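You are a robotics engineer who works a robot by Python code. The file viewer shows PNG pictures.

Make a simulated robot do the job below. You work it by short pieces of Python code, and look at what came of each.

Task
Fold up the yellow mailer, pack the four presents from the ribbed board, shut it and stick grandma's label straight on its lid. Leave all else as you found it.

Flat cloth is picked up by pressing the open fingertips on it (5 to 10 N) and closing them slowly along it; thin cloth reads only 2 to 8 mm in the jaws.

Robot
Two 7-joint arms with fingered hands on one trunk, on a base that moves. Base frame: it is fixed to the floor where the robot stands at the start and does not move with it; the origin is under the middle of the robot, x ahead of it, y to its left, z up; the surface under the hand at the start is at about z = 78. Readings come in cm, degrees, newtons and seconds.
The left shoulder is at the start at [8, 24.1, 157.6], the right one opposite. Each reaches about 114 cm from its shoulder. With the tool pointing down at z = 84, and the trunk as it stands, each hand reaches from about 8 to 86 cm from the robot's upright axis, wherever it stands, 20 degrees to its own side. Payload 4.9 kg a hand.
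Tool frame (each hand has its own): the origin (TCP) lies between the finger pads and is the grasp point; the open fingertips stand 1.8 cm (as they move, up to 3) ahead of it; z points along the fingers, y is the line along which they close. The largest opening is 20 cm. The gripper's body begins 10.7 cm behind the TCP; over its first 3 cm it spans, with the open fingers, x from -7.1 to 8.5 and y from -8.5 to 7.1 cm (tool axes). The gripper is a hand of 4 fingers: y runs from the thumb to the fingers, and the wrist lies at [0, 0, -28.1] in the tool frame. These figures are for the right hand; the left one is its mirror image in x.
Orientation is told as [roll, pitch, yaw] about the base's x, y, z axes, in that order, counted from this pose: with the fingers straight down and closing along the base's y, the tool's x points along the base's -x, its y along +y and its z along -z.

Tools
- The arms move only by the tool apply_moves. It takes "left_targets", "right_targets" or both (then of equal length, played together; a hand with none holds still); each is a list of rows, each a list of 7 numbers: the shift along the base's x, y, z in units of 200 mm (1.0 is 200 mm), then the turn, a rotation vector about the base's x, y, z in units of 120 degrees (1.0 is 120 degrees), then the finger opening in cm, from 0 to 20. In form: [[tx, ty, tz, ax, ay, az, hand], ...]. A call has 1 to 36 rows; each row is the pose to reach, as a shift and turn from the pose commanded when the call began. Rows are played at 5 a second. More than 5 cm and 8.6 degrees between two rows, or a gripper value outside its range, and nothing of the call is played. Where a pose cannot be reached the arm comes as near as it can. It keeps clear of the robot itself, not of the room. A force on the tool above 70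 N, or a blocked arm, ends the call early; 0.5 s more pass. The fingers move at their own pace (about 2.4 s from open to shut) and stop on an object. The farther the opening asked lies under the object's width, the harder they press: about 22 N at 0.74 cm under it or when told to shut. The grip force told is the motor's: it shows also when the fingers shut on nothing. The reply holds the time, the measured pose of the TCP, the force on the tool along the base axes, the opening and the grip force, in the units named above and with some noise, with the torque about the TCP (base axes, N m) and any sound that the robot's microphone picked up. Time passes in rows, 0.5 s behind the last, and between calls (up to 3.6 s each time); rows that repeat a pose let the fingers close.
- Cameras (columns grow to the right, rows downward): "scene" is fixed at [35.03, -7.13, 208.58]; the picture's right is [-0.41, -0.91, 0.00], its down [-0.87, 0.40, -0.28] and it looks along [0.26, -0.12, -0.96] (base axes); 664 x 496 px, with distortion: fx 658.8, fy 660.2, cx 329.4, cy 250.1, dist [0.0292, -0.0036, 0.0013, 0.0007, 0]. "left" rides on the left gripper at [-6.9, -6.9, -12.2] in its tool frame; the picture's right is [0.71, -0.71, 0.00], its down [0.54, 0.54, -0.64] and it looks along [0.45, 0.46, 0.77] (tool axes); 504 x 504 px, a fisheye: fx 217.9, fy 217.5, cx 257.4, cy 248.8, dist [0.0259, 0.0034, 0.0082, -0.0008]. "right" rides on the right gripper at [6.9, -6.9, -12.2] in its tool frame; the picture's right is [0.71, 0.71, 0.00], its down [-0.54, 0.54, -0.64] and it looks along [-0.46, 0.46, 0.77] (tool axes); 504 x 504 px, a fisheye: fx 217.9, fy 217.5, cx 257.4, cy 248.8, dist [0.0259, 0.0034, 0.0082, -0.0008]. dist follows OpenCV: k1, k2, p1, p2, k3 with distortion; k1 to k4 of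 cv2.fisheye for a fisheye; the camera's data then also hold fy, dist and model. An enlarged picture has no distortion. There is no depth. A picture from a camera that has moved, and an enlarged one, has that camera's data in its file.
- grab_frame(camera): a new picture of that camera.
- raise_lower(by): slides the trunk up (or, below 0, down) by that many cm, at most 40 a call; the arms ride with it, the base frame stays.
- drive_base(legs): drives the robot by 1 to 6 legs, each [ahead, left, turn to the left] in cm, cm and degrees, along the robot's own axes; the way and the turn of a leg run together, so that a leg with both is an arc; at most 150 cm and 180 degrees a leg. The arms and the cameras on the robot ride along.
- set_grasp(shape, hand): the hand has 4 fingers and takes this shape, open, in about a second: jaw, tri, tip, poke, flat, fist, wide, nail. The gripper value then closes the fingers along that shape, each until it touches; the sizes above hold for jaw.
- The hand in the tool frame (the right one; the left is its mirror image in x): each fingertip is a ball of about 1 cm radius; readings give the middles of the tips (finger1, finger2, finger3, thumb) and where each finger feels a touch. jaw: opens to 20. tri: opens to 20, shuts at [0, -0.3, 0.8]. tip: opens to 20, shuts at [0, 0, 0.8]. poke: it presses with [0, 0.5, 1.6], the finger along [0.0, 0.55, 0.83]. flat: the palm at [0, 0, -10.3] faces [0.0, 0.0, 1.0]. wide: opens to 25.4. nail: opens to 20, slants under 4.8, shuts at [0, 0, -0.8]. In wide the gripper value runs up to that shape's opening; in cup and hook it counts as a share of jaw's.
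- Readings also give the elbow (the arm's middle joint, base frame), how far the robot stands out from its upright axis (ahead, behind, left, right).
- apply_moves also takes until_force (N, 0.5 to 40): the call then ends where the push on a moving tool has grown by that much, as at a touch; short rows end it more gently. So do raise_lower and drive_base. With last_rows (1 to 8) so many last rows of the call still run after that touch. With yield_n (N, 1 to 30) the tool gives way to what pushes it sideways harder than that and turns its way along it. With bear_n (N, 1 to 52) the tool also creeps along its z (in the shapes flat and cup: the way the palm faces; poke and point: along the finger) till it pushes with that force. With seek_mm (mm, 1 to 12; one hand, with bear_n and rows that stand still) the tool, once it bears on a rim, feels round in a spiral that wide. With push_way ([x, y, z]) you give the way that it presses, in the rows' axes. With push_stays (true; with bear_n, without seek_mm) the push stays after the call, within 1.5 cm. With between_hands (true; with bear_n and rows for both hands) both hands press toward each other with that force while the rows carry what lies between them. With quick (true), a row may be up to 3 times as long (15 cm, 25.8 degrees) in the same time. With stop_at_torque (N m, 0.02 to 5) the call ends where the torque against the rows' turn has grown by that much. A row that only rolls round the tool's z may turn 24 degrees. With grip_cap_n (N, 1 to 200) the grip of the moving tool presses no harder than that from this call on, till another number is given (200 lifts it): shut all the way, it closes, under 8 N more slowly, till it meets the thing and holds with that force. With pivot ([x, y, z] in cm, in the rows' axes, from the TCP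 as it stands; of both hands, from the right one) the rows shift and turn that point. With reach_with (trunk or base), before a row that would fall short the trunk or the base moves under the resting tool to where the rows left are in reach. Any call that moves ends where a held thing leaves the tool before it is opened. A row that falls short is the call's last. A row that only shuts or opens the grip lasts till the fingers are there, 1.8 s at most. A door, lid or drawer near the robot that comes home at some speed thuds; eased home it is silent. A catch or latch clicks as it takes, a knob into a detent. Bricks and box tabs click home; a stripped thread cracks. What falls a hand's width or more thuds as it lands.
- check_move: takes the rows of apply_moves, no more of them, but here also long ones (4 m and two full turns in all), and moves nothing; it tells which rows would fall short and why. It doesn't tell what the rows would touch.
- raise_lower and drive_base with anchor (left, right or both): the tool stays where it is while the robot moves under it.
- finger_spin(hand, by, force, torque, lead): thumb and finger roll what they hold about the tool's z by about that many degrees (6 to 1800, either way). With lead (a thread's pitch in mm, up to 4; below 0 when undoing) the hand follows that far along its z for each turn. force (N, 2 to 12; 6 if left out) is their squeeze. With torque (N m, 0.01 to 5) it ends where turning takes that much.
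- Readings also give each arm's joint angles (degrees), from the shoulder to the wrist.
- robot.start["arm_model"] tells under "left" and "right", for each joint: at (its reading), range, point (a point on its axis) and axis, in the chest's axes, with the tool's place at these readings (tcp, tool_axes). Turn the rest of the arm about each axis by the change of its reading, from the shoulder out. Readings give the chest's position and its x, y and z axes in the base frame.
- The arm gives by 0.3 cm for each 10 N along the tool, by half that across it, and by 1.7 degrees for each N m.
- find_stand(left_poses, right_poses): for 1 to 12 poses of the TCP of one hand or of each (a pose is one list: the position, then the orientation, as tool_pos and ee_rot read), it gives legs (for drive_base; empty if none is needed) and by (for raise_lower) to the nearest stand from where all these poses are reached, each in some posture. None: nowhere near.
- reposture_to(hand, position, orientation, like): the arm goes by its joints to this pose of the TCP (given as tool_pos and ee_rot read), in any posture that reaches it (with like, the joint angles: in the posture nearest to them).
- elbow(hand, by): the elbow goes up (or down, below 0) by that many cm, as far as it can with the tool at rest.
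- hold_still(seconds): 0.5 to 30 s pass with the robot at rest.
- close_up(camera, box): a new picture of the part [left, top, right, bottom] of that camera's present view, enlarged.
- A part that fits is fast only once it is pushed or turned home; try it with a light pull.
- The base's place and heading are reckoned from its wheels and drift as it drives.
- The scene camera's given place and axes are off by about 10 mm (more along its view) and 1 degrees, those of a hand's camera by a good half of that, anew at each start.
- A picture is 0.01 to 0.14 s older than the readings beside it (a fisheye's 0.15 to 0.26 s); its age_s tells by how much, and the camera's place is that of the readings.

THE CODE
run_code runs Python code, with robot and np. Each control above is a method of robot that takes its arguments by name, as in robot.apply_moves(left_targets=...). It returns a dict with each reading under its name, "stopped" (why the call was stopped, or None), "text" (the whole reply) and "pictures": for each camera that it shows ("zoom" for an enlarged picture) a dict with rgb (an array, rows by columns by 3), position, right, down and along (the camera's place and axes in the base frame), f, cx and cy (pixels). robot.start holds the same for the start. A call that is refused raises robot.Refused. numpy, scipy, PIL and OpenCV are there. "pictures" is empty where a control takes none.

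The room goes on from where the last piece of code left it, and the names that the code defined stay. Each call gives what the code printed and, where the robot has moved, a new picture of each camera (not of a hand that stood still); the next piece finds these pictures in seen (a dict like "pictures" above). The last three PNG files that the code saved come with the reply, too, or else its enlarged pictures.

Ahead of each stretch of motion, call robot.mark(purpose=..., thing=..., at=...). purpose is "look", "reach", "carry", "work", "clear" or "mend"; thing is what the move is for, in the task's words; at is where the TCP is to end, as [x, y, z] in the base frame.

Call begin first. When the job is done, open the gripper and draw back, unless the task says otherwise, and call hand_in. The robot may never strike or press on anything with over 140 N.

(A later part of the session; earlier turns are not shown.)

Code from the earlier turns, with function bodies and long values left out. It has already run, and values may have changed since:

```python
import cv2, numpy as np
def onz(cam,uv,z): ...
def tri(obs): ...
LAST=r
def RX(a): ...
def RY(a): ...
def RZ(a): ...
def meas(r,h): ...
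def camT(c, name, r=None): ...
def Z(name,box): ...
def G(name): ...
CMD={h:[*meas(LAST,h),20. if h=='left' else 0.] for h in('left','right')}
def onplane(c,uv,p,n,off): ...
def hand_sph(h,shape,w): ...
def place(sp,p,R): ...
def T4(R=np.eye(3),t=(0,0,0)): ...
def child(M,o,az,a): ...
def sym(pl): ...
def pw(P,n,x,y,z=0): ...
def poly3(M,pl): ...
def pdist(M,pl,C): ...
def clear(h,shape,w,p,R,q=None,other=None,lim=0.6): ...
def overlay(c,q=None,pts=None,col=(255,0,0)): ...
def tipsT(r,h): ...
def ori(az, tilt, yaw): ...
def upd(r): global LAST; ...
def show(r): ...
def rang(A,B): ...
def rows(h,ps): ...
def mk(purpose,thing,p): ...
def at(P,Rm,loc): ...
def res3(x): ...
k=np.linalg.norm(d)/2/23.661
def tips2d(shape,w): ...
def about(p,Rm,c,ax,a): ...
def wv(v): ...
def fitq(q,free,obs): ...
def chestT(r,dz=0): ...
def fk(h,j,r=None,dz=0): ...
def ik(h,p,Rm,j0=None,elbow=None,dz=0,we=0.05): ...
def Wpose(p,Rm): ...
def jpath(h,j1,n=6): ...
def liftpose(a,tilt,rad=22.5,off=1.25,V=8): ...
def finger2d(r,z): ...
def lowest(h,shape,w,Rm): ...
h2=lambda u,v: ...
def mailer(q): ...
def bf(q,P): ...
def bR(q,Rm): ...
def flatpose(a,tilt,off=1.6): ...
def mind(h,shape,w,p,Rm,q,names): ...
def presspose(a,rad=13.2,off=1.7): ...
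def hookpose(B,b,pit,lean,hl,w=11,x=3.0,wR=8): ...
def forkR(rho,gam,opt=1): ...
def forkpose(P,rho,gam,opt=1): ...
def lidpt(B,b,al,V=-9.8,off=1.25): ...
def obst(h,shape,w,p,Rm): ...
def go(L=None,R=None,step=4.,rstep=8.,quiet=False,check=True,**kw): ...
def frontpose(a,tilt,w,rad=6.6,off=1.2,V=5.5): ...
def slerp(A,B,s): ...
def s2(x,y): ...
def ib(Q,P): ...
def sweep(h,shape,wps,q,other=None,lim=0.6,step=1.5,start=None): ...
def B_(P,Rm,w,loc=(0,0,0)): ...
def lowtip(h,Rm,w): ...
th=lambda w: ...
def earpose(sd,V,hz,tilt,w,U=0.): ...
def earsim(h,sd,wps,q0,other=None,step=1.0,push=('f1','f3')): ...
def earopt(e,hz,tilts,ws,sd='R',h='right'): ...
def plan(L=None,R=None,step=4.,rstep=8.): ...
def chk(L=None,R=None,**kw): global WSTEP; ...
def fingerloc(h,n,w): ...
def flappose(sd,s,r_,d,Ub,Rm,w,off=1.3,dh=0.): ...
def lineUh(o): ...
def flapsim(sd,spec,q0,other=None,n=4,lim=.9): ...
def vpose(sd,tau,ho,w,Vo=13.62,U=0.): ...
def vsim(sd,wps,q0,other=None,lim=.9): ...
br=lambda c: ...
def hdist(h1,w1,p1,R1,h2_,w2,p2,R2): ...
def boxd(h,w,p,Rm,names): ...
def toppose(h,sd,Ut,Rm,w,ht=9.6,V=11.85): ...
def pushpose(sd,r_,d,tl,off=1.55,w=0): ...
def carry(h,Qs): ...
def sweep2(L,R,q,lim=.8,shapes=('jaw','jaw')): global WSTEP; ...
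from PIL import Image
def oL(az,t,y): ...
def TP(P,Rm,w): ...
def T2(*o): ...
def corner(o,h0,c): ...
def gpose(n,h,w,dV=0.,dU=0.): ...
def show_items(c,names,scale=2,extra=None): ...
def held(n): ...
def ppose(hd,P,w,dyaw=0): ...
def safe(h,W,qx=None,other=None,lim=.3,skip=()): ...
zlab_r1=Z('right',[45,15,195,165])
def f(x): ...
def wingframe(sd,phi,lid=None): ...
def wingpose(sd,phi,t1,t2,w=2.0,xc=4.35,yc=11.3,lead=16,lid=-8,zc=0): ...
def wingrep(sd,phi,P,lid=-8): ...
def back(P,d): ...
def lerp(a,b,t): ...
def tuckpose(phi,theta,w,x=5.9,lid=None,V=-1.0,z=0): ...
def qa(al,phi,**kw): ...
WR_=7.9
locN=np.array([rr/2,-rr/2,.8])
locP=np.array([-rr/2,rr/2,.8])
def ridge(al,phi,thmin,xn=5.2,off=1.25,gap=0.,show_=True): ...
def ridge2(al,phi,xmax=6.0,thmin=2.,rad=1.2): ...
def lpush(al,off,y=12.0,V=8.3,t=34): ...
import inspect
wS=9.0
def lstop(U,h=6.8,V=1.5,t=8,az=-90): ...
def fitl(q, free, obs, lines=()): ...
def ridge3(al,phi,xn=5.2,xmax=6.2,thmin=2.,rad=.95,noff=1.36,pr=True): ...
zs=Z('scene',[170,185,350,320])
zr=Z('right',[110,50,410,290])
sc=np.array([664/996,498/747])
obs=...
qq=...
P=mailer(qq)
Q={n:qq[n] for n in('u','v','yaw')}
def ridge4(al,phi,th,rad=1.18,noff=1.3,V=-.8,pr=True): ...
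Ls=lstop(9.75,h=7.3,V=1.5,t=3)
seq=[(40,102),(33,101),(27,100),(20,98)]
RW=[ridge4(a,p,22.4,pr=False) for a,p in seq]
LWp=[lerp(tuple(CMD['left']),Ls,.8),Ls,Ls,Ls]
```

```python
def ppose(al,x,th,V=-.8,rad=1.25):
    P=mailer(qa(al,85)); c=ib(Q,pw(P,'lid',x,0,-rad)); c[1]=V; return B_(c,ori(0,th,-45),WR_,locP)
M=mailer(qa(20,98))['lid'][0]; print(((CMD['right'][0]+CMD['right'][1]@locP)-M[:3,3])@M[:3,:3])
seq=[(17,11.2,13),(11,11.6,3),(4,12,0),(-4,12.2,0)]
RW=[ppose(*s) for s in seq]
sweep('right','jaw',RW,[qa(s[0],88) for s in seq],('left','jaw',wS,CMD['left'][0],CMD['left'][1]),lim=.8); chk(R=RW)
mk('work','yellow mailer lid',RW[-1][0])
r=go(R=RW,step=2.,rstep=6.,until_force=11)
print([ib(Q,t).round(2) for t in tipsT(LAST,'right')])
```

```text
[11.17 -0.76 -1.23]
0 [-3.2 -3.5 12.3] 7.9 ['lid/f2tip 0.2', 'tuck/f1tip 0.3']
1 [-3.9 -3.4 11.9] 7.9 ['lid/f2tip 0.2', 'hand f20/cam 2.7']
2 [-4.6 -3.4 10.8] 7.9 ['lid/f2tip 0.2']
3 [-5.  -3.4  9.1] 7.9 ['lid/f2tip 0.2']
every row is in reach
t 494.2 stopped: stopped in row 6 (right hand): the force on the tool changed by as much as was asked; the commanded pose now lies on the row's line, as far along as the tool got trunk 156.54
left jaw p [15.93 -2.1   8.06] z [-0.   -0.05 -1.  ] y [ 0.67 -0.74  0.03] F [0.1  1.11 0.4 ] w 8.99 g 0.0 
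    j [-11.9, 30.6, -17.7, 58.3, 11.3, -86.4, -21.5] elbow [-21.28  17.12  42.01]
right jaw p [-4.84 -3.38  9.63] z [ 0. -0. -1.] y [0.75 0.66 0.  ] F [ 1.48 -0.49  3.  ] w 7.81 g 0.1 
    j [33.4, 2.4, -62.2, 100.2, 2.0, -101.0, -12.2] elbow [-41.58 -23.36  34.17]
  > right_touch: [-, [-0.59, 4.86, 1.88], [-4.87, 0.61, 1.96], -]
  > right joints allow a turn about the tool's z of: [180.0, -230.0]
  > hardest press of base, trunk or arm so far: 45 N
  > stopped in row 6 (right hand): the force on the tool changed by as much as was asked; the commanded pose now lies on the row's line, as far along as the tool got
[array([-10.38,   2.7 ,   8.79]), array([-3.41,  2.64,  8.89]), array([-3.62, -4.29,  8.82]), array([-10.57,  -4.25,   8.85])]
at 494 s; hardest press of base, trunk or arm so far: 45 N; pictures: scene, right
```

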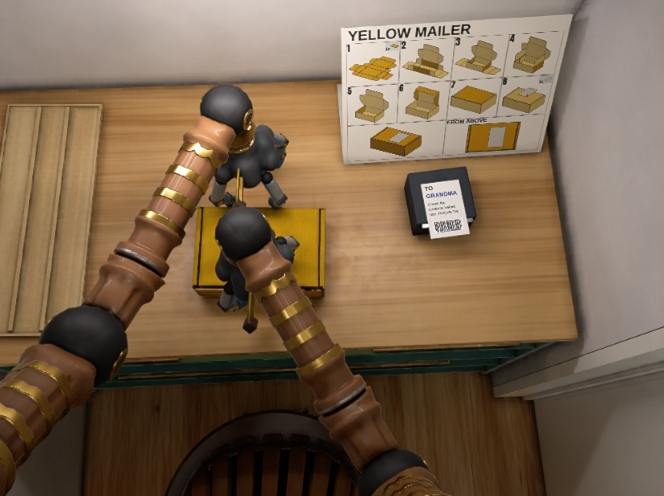

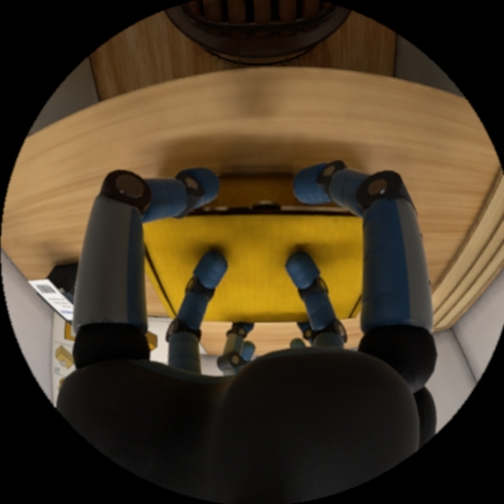

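```python
zc=Z('scene',[420,70,570,170]); zl=Z('scene',[395,160,495,250]); zs=Z('scene',[170,190,350,325])
Image.fromarray(zc['rgb']).resize((1328,996)).save('a.png'); Image.fromarray(zl['rgb']).resize((1328,996)).save('b.png'); Image.fromarray(zs['rgb']).resize((1328,996)).save('c.png')
```

```text
at 494 s; hardest press of base, trunk or arm so far: 45 N; pictures: a.png, b.png, c.png
```

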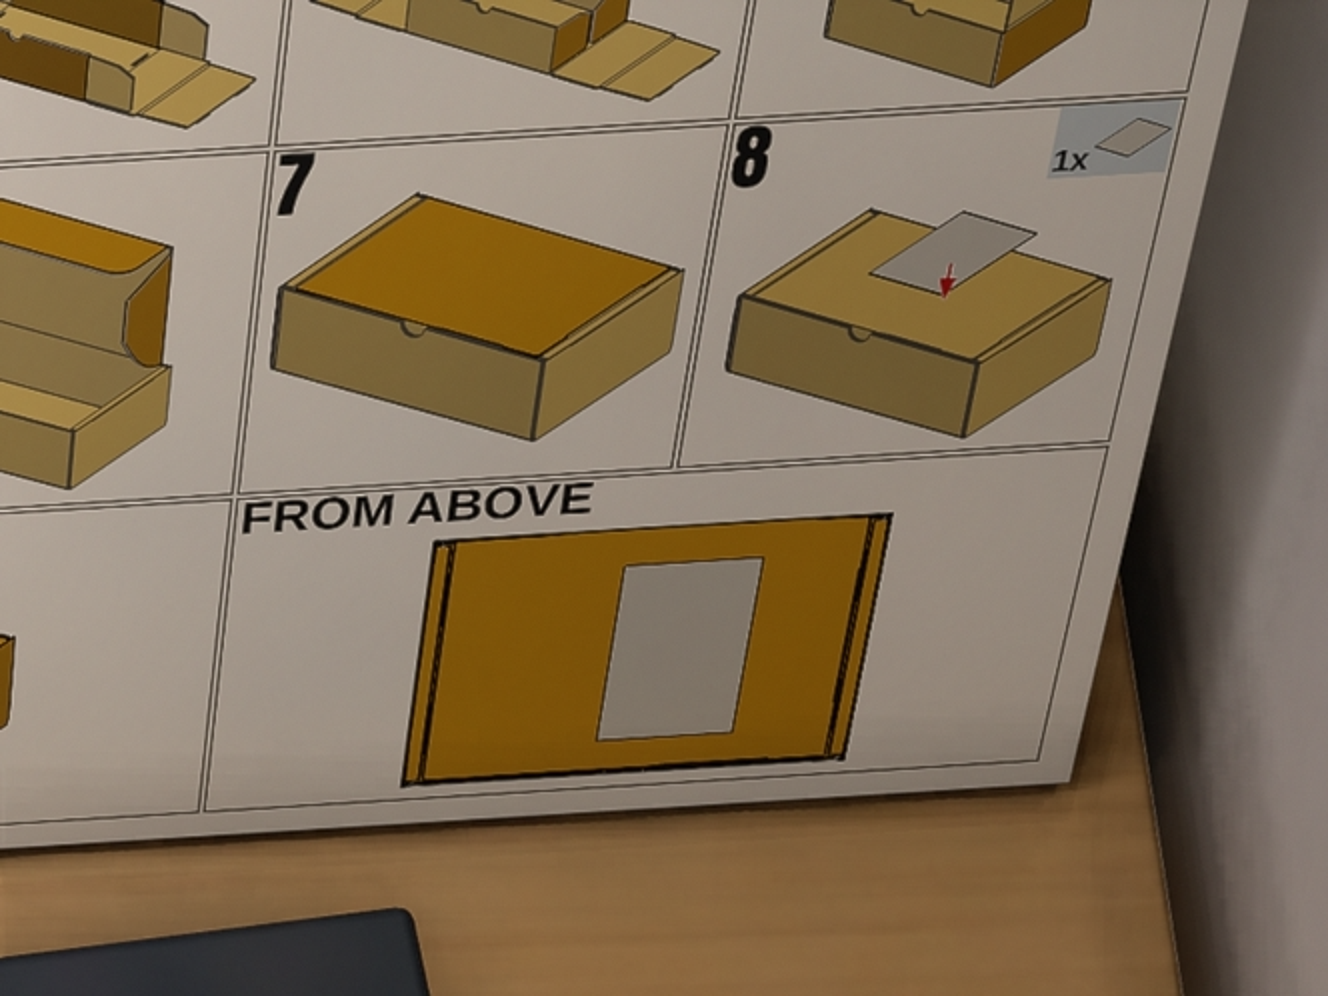

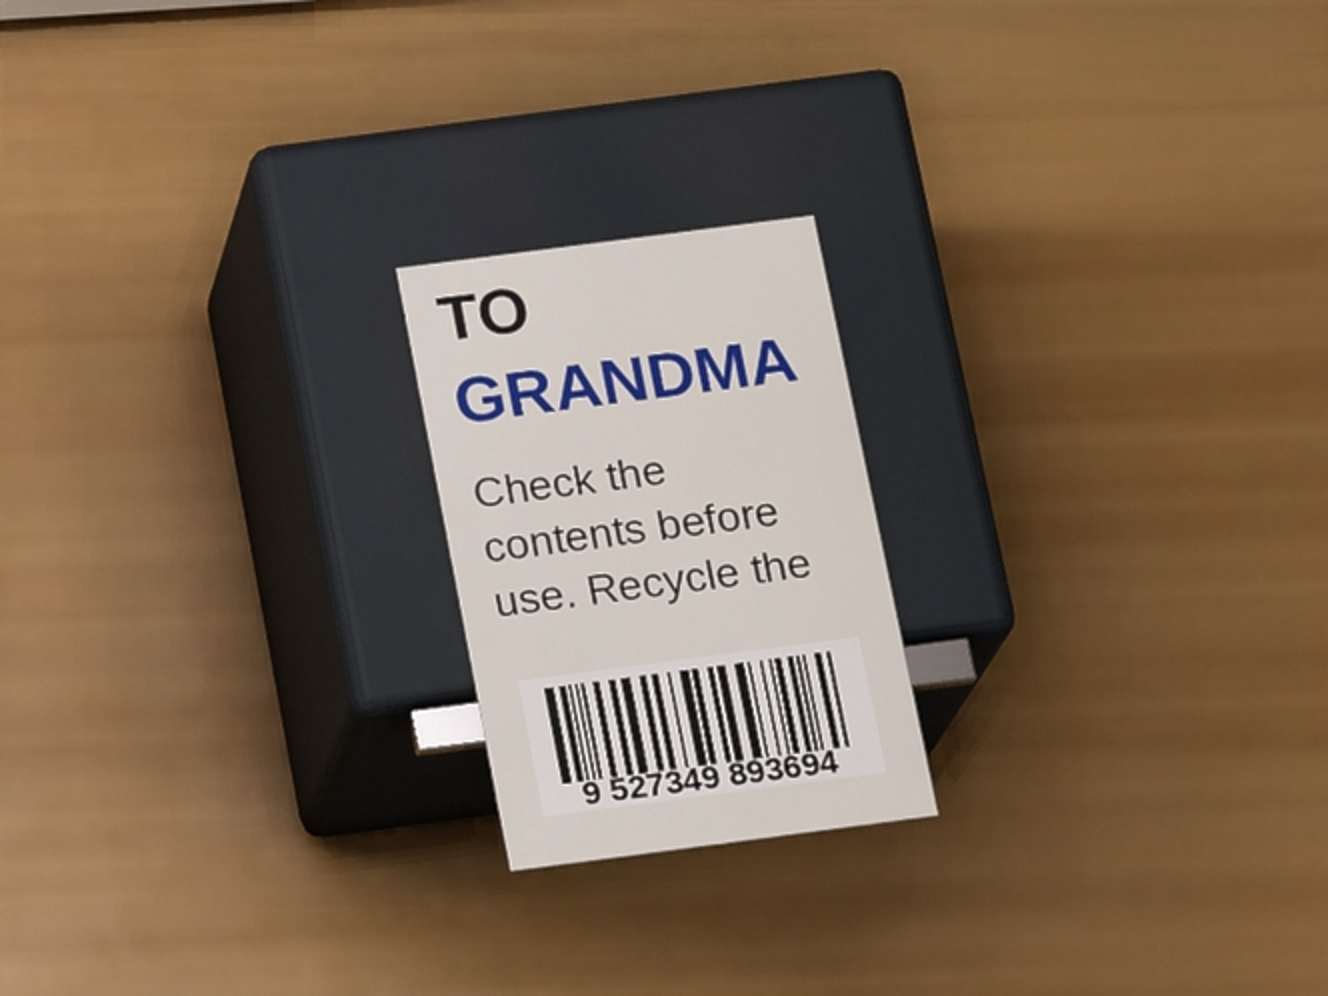

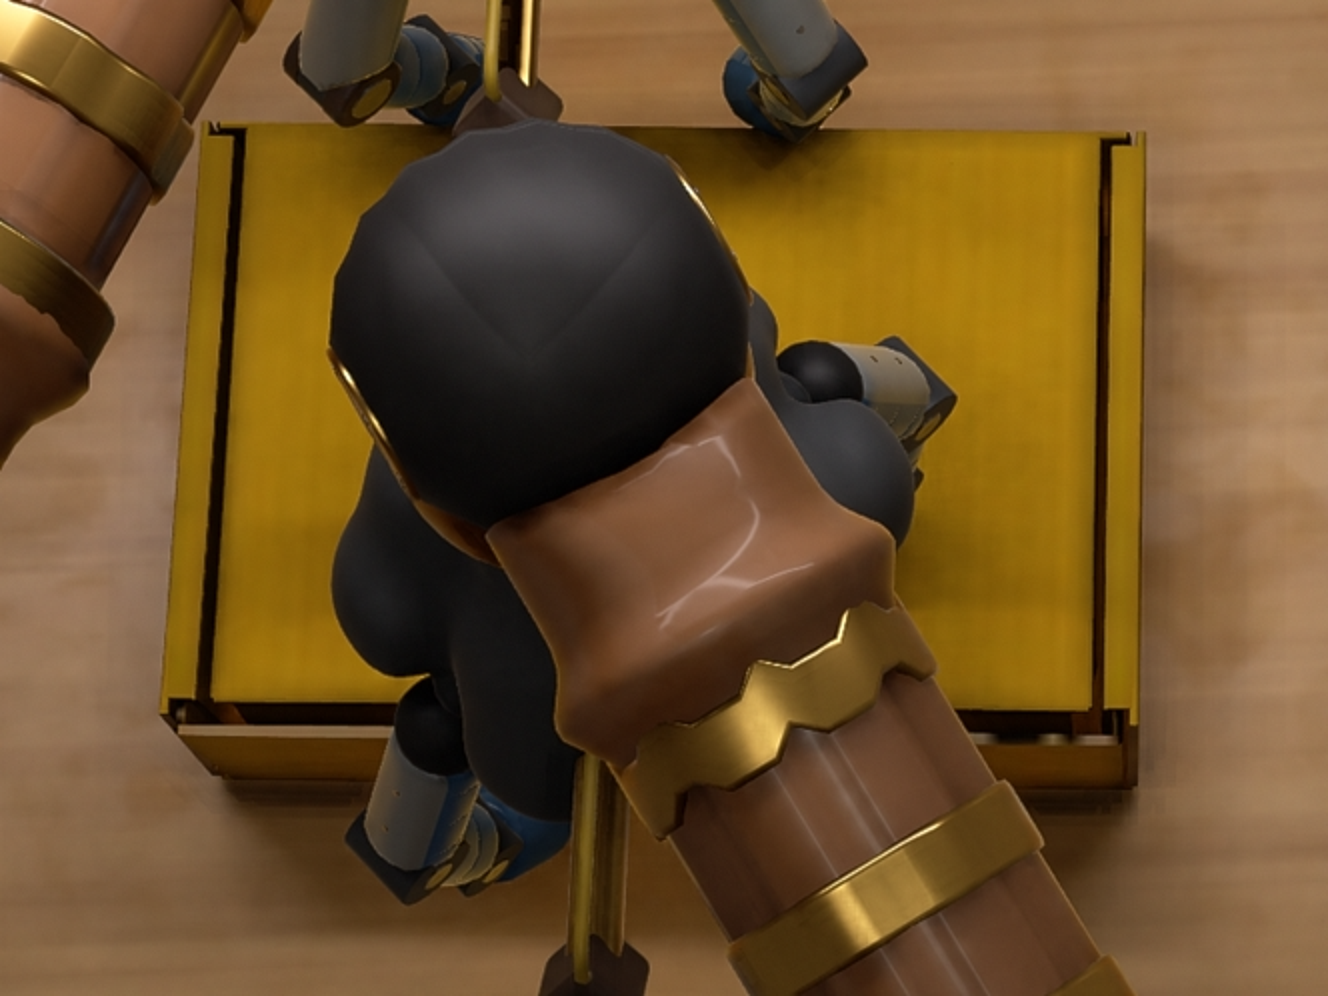

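```python
zlab_s3=zl
zr2=Z('right',[15,250,105,340]); Image.fromarray(zr2['rgb']).resize((1008,1008)).save('a.png')
Image.fromarray(zlab_r1['rgb']).resize((1008,1008)).save('b.png')
S={'TL':(396,268),'TR':(814,215),'BL':(511,871),'BR':(938,815)}
for hh in(6,6.7,7.5):
    C={n:onz(zlab_s3,np.array(uv)/2,hh) for n,uv in S.items()}
    print(hh,{n:np.round(c,2).tolist() for n,c in C.items()},[np.linalg.norm(C[a]-C[b]).round(2) for a,b in(('TL','TR'),('BL','BR'),('TL','BL'),('TR','BR'))])
print(zr2['position'],zlab_r1['position'],zlab_s3['position'])
```

```text
6 {'TL': [14.52, -35.27, 6.0], 'TR': [15.23, -42.95, 6.0], 'BL': [3.0, -36.34, 6.0], 'BR': [3.72, -44.0, 6.0]} [np.float64(7.71), np.float64(7.69), np.float64(11.56), np.float64(11.56)]
6.7 {'TL': [14.24, -35.15, 6.7], 'TR': [14.94, -42.78, 6.7], 'BL': [2.79, -36.21, 6.7], 'BR': [3.5, -43.83, 6.7]} [np.float64(7.67), np.float64(7.65), np.float64(11.5), np.float64(11.49)]
7.5 {'TL': [13.92, -35.01, 7.5], 'TR': [14.62, -42.6, 7.5], 'BL': [2.54, -36.07, 7.5], 'BR': [3.25, -43.64, 7.5]} [np.float64(7.62), np.float64(7.6), np.float64(11.42), np.float64(11.42)]
[-14.56  -2.64  22.09] [ -8.87 -34.62  20.17] [-34.87 -14.16 129.22]
at 494 s; hardest press of base, trunk or arm so far: 45 N; pictures: a.png, b.png
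```

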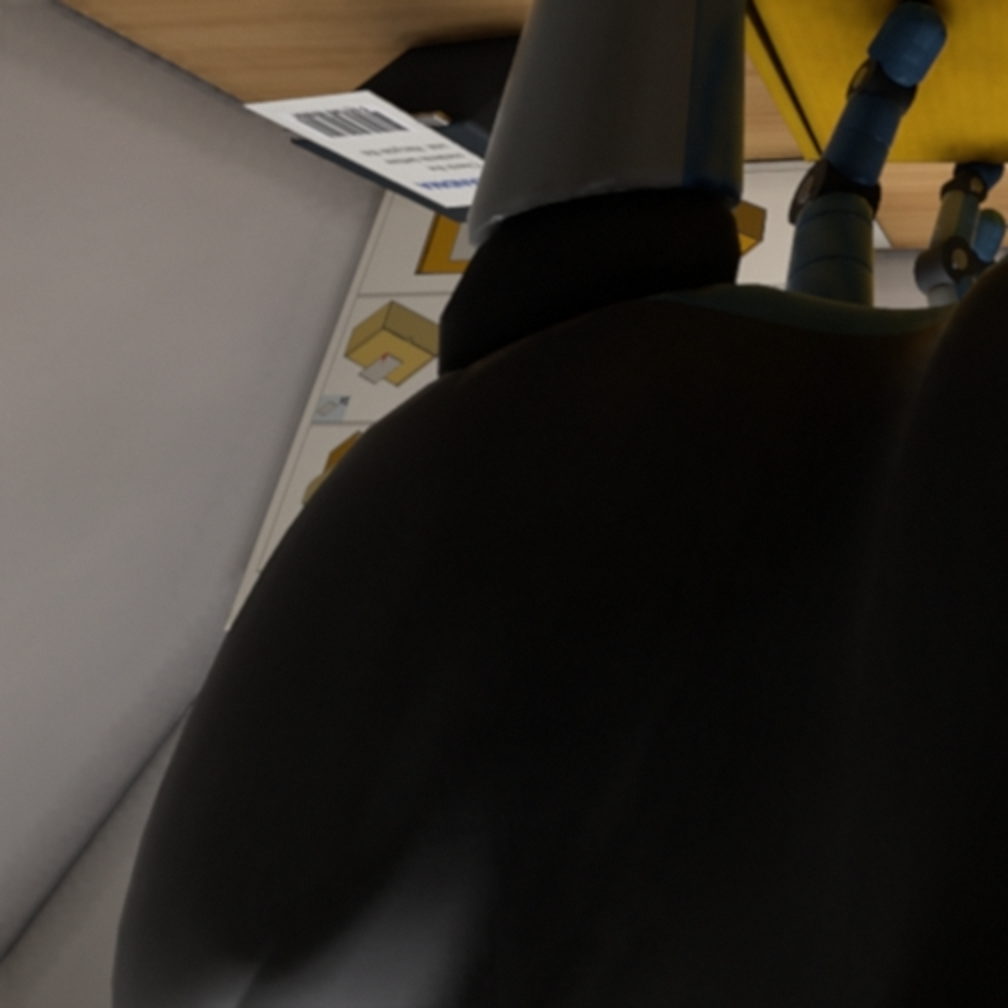

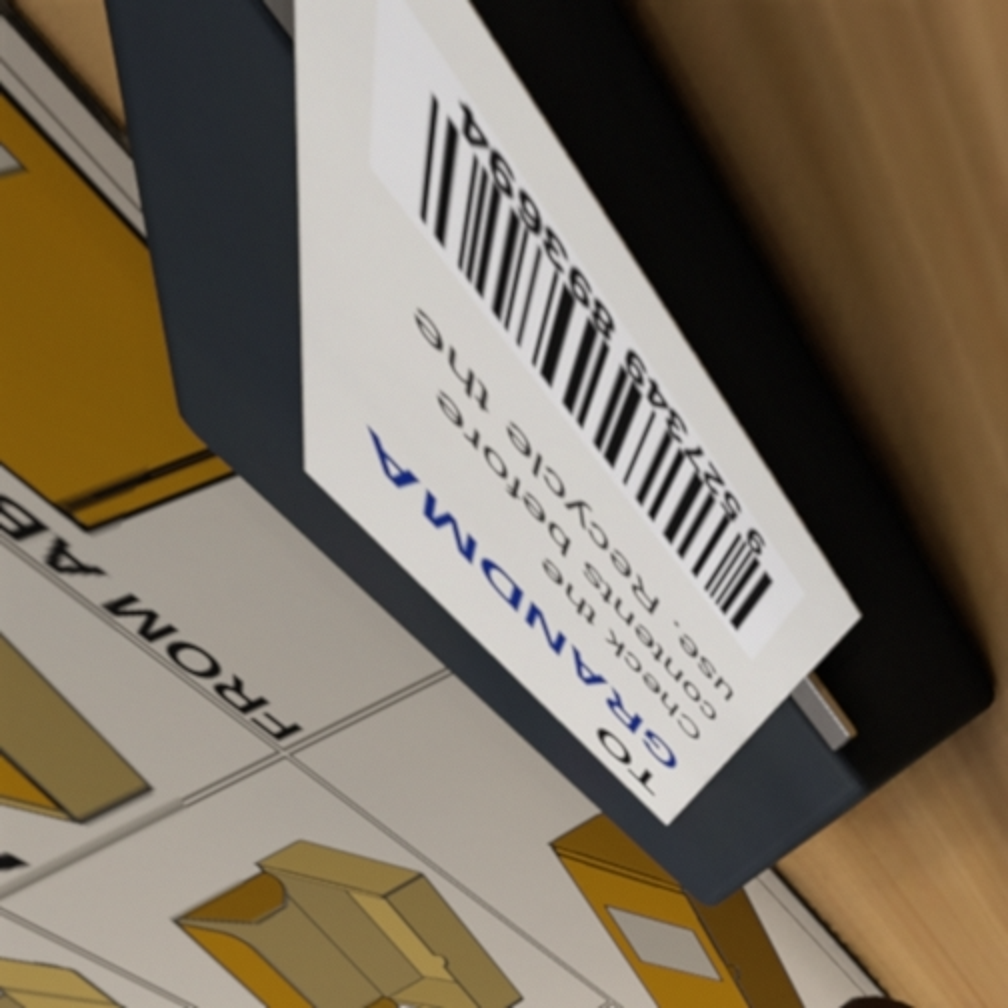

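```python
R1={'TL':(667,826),'TR':(303,468),'BL':(862,617)}; R2={'BL':(368,90),'BR':(246,105),'TR':(444,207)}
LC={}
for n in S:
    o=[(zlab_s3,np.array(S[n])/2)]
    if n in R1:o.append((zlab_r1,np.array(R1[n])/2))
    if n in R2:o.append((zr2,np.array(R2[n])/2))
    LC[n],e=tri(o); print(n,LC[n].round(2),e.round(2))
print('bar front-left',tri([(zlab_s3,np.array([417,748])/2),(zlab_r1,np.array([848,738])/2)]))
print('bar back-left',tri([(zlab_s3,np.array([411,710])/2),(zlab_r1,np.array([832,750])/2)]))
print('body front-left top',tri([(zlab_s3,np.array([358,708])/2),(zlab_r1,np.array([862,790])/2)]))
print('body back-left top',tri([(zlab_s3,np.array([258,150])/2),(zlab_r1,np.array([708,900])/2)]))
print('body back-right top',tri([(zlab_s3,np.array([895,74])/2),(zlab_r1,np.array([184,414])/2)]))
print('body front-left bottom',onz(zlab_s3,np.array([308,832])/2,0),onz(zlab_r1,np.array([994,692])/2,0))
for w in(0,1,2,3,4): print(w,np.round(finger2d(*tips2d('jaw',w)[0])[0],2).tolist())
for sh in('tip','tri','nail'):
    try: print(sh,[np.round(finger2d(*t)[0],1).tolist() for t in tips2d(sh,0)])
    except Exception as e: print(sh,e)
Image.fromarray(zlab_r1['rgb']).crop((350,280,470,420)).resize((960,1120),Image.LANCZOS).save('a.png')
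```

```text
TL [ 13.89 -34.91   7.53] [0.1 0.1]
TR [ 14.39 -42.5    7.77] [0.11 0.21 0.15]
BL [  2.39 -35.96   7.66] [0.13 0.15 0.05]
BR [  3.19 -43.58   7.72] [0.01 0.01]
bar front-left (array([  4.89, -34.56,   7.37]), array([0.09, 0.09]))
bar back-left (array([  5.59, -34.51,   7.39]), array([0.08, 0.08]))
body front-left top (array([  5.71, -33.59,   7.24]), array([0.1, 0.1]))
body back-left top (array([ 16.49, -32.72,   6.98]), array([0.08, 0.08]))
body back-right top (array([ 17.48, -44.4 ,   7.07]), array([0.04, 0.04]))
body front-left bottom [  5.77 -33.72   0.  ] [  5.66 -33.61   0.  ]
0 [[5.7, -10.6], [4.97, -4.9], [2.89, -1.66], [1.0, 0.8]]
1 [[5.7, -10.6], [5.54, -4.85], [3.28, -1.73], [1.5, 0.8]]
2 [[5.7, -10.6], [6.02, -4.86], [3.68, -1.81], [2.0, 0.8]]
3 [[5.7, -10.6], [6.45, -4.9], [4.07, -1.87], [2.5, 0.8]]
4 [[5.7, -10.6], [6.84, -4.96], [4.46, -1.93], [3.0, 0.8]]
tip [[[5.7, -10.6], [9.7, -6.4], [12.3, -3.7], [14.5, -1.4]], [[5.7, -10.6], [5.0, -4.9], [2.9, -1.7], [1.0, 0.8]], [[5.7, -10.6], [9.7, -6.4], [12.3, -3.7], [14.5, -1.4]], [[5.7, -10.6], [5.0, -4.9], [2.9, -1.7], [1.0, 0.8]]]
tri 'NoneType' object is not iterable
nail [[[5.7, -10.6], [9.7, -6.4], [12.3, -3.7], [14.5, -1.4]], [[5.7, -10.6], [6.2, -4.9], [3.8, -1.8], [0.9, -0.8]], [[5.7, -10.6], [9.7, -6.4], [12.3, -3.7], [14.5, -1.4]], [[5.7, -10.6], [6.2, -4.9], [3.8, -1.8], [0.9, -0.8]]]
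at 494 s; hardest press of base, trunk or arm so far: 45 N; pictures: a.png
```

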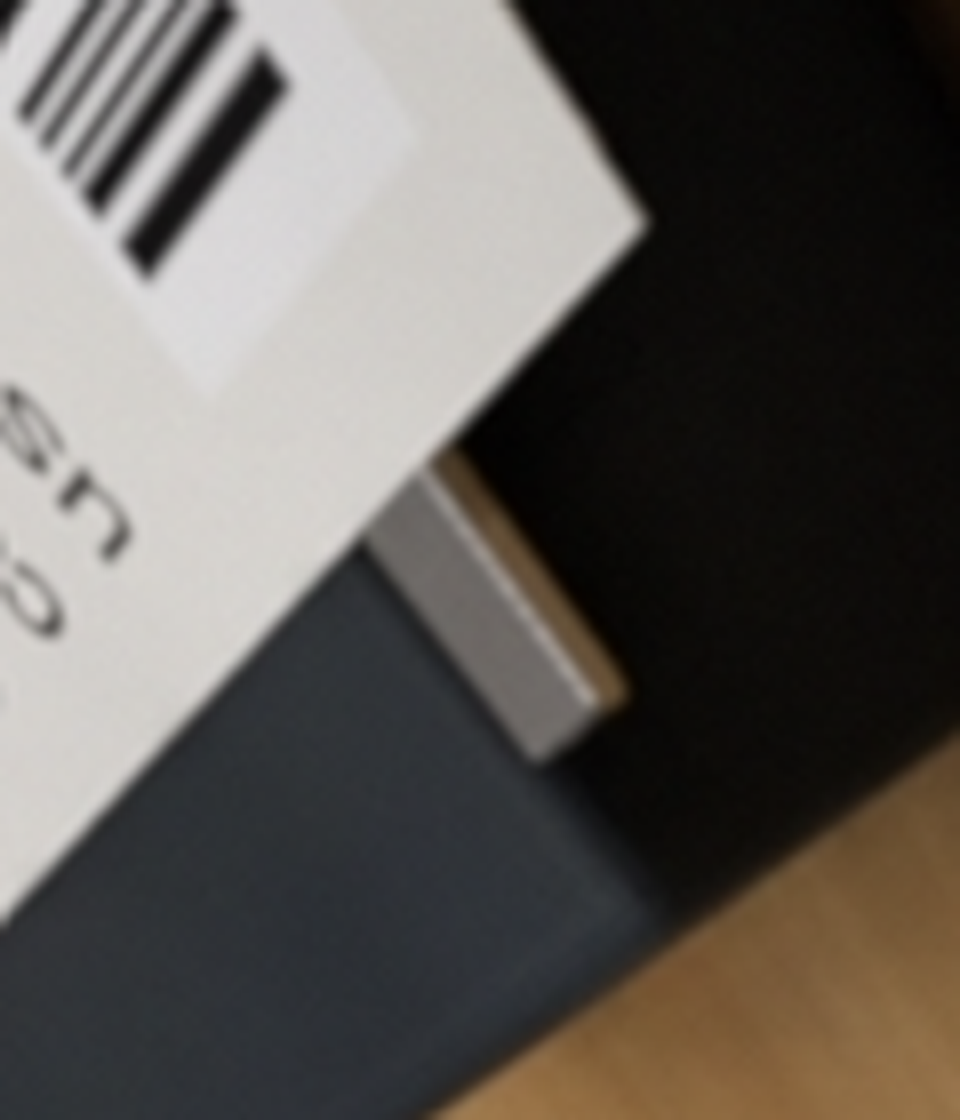

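```python
p,Rm,w=CMD['right']
W1=(p+np.array([-.3,-.5,3.5]),Rm,7.0)
mk('clear','yellow mailer lid',W1[0])
r=go(R=[W1],step=2.)
zr=Z('right',[120,130,390,370]); Image.fromarray(zr['rgb']).resize((1008,1008)).save('a.png')
zs=Z('scene',[170,190,350,325]); Image.fromarray(zs['rgb']).resize((1328,996)).save('b.png')
```

```text
t 495.1 stopped: None trunk 156.54
left jaw p [15.89 -2.09  8.07] z [-0.   -0.05 -1.  ] y [ 0.67 -0.74  0.03] F [ 0.52 -0.22 -0.4 ] w 8.99 g 0.0 
    j [-11.9, 30.6, -17.7, 58.3, 11.3, -86.4, -21.5] elbow [-21.28  17.12  42.01]
right jaw p [-5.13 -3.85 13.14] z [-0.  0. -1.] y [ 0.75  0.66 -0.  ] F [ 0.33 -0.3   0.9 ] w 7.0 g 0.0 
    j [33.1, 2.9, -61.6, 104.6, 2.6, -105.8, -12.2] elbow [-41.24 -23.7   34.17]
  > right joints allow a turn about the tool's z of: [180.0, -240.0]
  > hardest press of base, trunk or arm so far: 45 N
at 495 s; hardest press of base, trunk or arm so far: 45 N; pictures: scene, right, a.png, b.png
```

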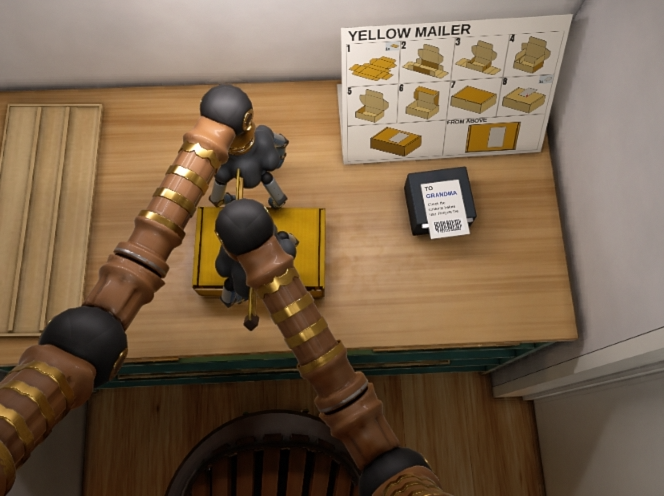

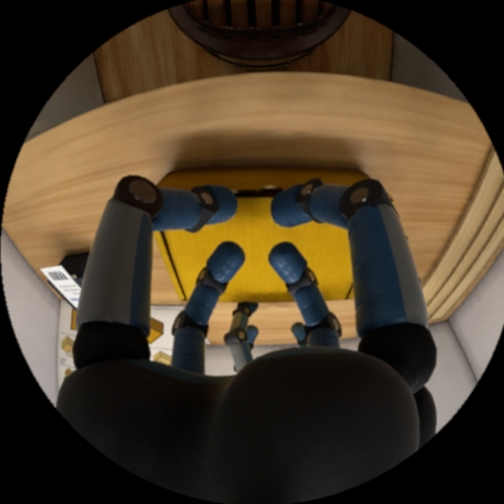

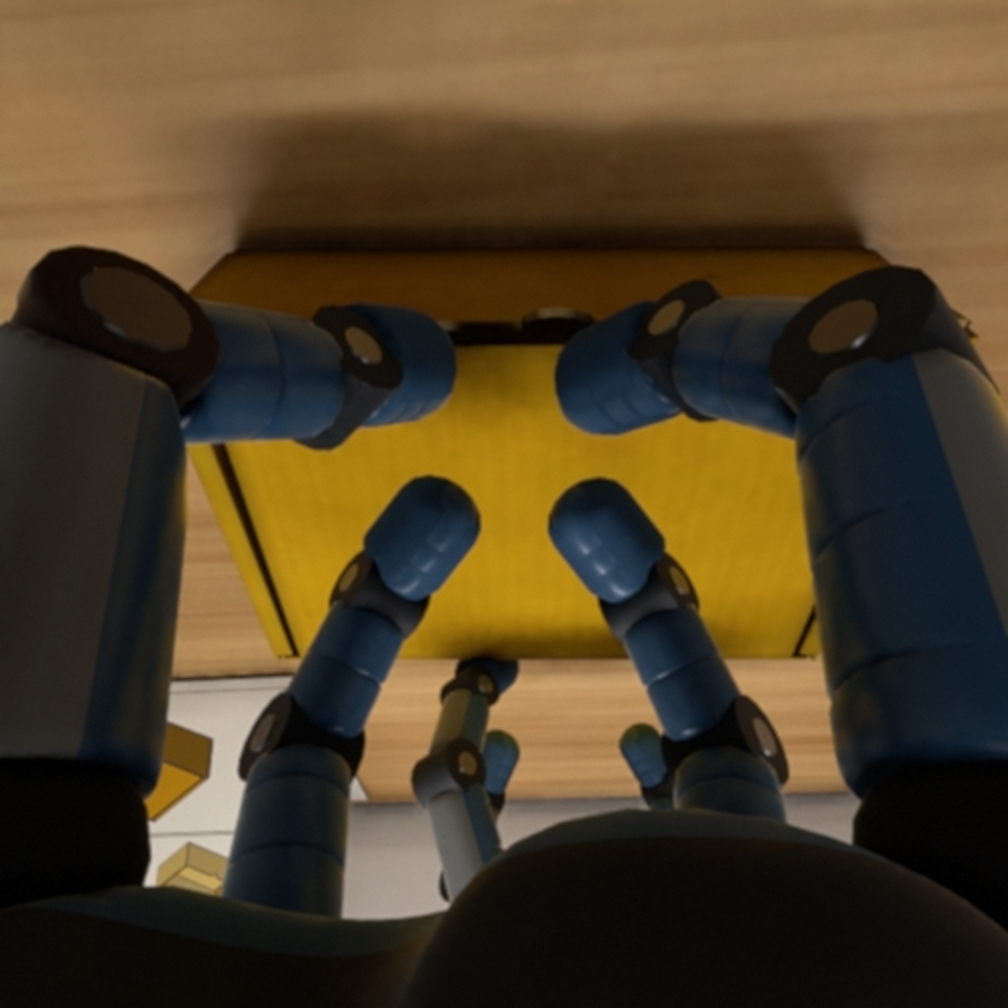

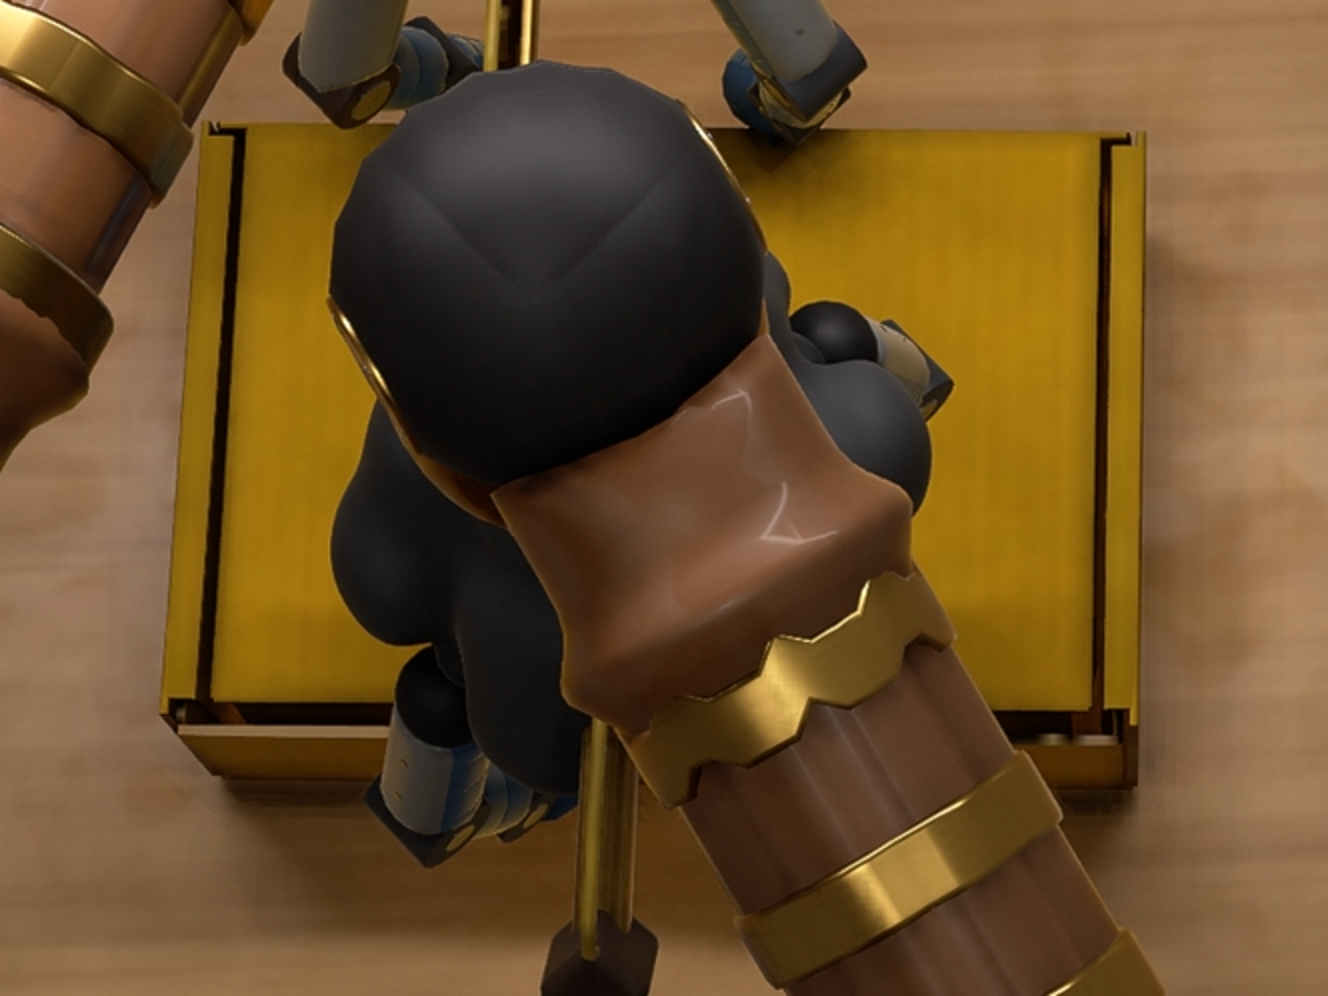

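```python
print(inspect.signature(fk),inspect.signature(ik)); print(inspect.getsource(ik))
E=np.array([2.8,-39.8,7.66]); ya=5.3; aL=np.array([np.cos(np.radians(ya)),np.sin(np.radians(ya)),0])
CP=np.array([0,0,1.1])
def hz(az,down,side): return RZ(az)@ori(0,90-down,side)
qc=qa(-1,85)
for side in(-135,45):
    Rg=hz(ya,12,side); G0=(at(E+aL*1.35,Rg,CP),Rg,4.0); Gp=(G0[0]-aL*4.5+np.array([0,0,.2]),Rg,4.0)
    cur=tuple(CMD['right']); Wm=lerp(cur,Gp,.55); Wm=(Wm[0]+np.array([-1,0,3.5]),Wm[1],Wm[2])
    Rp=hz(Q['yaw'],22,side); Pl=(at(bf(Q,(-3.6,-2,10.1)),Rp,CP),Rp,0)
    print(side,rang(cur[1],Rg),'cam',(Rg@np.array([6.9,-6.9,-12.2])).round(1))
    sweep('right','jaw',[Wm,Gp],qc,lim=1.5)
    chk(R=[Wm,Gp,G0,(G0[0]+np.array([0,0,8]),Rg,0),(Pl[0]+np.array([0,0,5]),Rp,0),Pl],step=10,rstep=25)
```

```text
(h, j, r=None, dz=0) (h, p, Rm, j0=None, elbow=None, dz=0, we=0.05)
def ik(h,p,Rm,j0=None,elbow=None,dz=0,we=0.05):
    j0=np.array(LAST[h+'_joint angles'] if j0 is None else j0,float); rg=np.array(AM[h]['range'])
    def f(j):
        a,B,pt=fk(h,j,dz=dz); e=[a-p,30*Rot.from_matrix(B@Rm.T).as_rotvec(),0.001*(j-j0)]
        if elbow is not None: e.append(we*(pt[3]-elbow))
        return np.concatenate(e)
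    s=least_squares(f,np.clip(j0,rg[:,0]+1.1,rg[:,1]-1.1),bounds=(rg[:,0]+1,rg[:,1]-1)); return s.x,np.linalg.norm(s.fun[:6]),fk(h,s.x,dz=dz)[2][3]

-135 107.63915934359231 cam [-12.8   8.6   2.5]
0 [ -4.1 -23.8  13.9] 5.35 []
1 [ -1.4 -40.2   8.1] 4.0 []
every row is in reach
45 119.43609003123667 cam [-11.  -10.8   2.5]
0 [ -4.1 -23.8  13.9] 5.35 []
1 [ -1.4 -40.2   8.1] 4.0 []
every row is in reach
at 495 s; hardest press of base, trunk or arm so far: 45 N; pictures: scene
```

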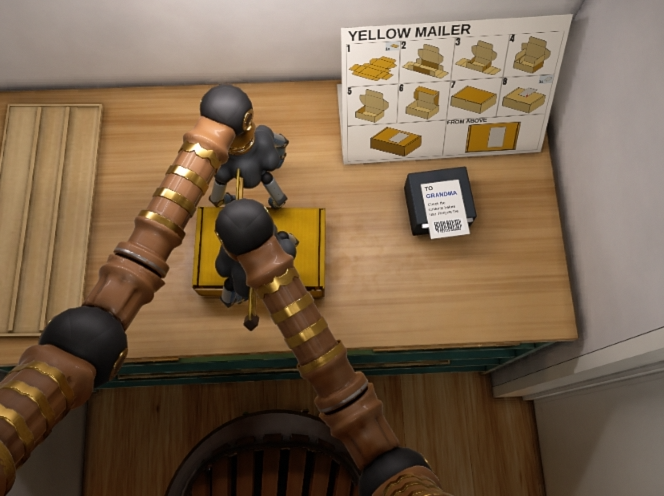

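```python
side=-135
Rg=hz(ya,12,side); G0=(at(E+aL*1.35,Rg,CP),Rg,4.0); Gp=(G0[0]-aL*4.2+np.array([0,0,.15]),Rg,4.0)
cur=tuple(CMD['right']); Wm=lerp(cur,Gp,.55); Wm=(Wm[0]+np.array([-1,0,3.5]),Wm[1],Wm[2])
j=np.array(LAST['right_joint angles'],float)
for i,(p,Rm,w) in enumerate(plan(R=[Wm,Gp],step=4,rstep=8)['right']):
    j,e,el=ik('right',p,Rm,j0=j)
    if i%3==0: print(j.round(0),round(e,2),el.round(1))
print(j.round(0),el.round(1))
assert el[1]>-55
safe('right',[Wm,Gp],qc,lim=1.2)
mk('reach',"grandma's label",Gp[0])
r=go(R=[Wm,Gp],step=4,rstep=8)
```

```text
[  36.   -5.  -55.  109.   -1. -101.  -19.] 0.0 [-45.9 -20.7  33.8]
[ 42. -20. -37. 118.   4. -85. -31.] 0.0 [-54.1 -14.2  35.4]
[ 49. -27. -23. 118.  24. -73. -41.] 0.0 [-56.4 -10.7  36.9]
[ 56. -27. -15. 109.  48. -64. -50.] 0.0 [-55.2 -10.1  36.8]
[ 63. -23. -12.  95.  71. -59. -60.] 0.0 [-52.3 -11.8  35.8]
[ 68. -19. -13.  83.  87. -57. -67.] [-49.9 -14.1  35. ]
t 501.0 stopped: None trunk 156.51
left jaw p [15.91 -2.15  8.07] z [-0.   -0.05 -1.  ] y [ 0.67 -0.74  0.03] F [0.52 0.31 0.4 ] w 8.99 g 0.2 
    j [-11.9, 30.8, -17.7, 58.1, 11.3, -86.3, -21.5] elbow [-21.21  17.07  41.99]
right jaw p [ -1.23 -39.91   7.64] z [ 0.97  0.09 -0.21] y [ 0.21 -0.69  0.7 ] F [0.22 0.52 0.2 ] w 4.07 g 0.0 
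    j [17.2, -19.8, 15.5, 83.7, 108.0, -39.5, -70.9] elbow [-58.17 -22.07  35.24]
  > right joints allow a turn about the tool's z of: [270.0, -100.0]
  > hardest press of base, trunk or arm so far: 45 N
at 501 s; hardest press of base, trunk or arm so far: 45 N; pictures: scene, right
```

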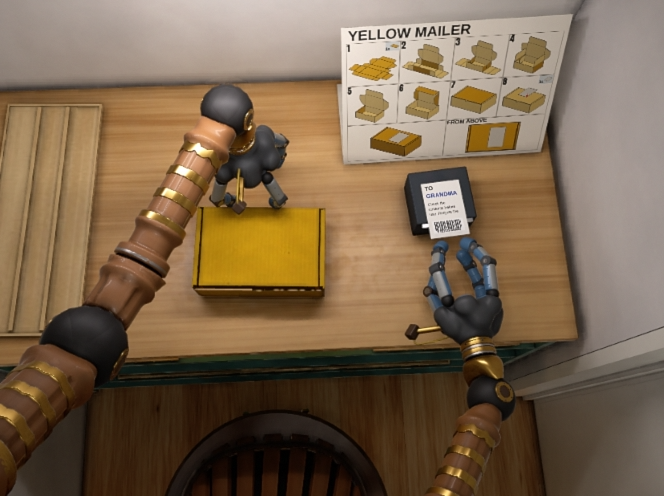

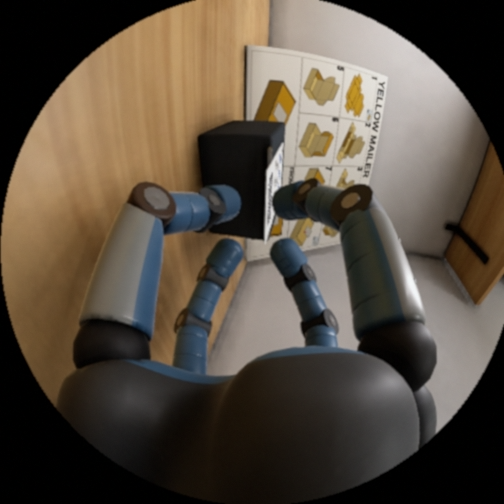

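```python
zr=Z('right',[205,135,325,255]); 
Cn={n:onz(zlab_s3,np.array(uv)/2,7.66) for n,uv in S.items()}
Image.fromarray(zr['rgb']).resize((1008,1008)).save('a.png')
overlay(zr,None,list(Cn.values())).resize((1008,1008)).save('b.png')
zs=Z('scene',[170,190,350,325]); Image.fromarray(zs['rgb']).resize((1328,996)).save('c.png')
print(Gp[0],CMD['right'][0],tipsT(LAST,'right'))
```

```text
[ -1.11 -40.16   8.04] [ -1.23 -39.91   7.64] [[ -0.2  -37.59   9.6 ]
 [  0.21 -41.87   9.59]
 [ -0.76 -42.02   5.35]
 [ -1.04 -37.71   5.44]]
at 501 s; hardest press of base, trunk or arm so far: 45 N; pictures: a.png, b.png, c.png
```

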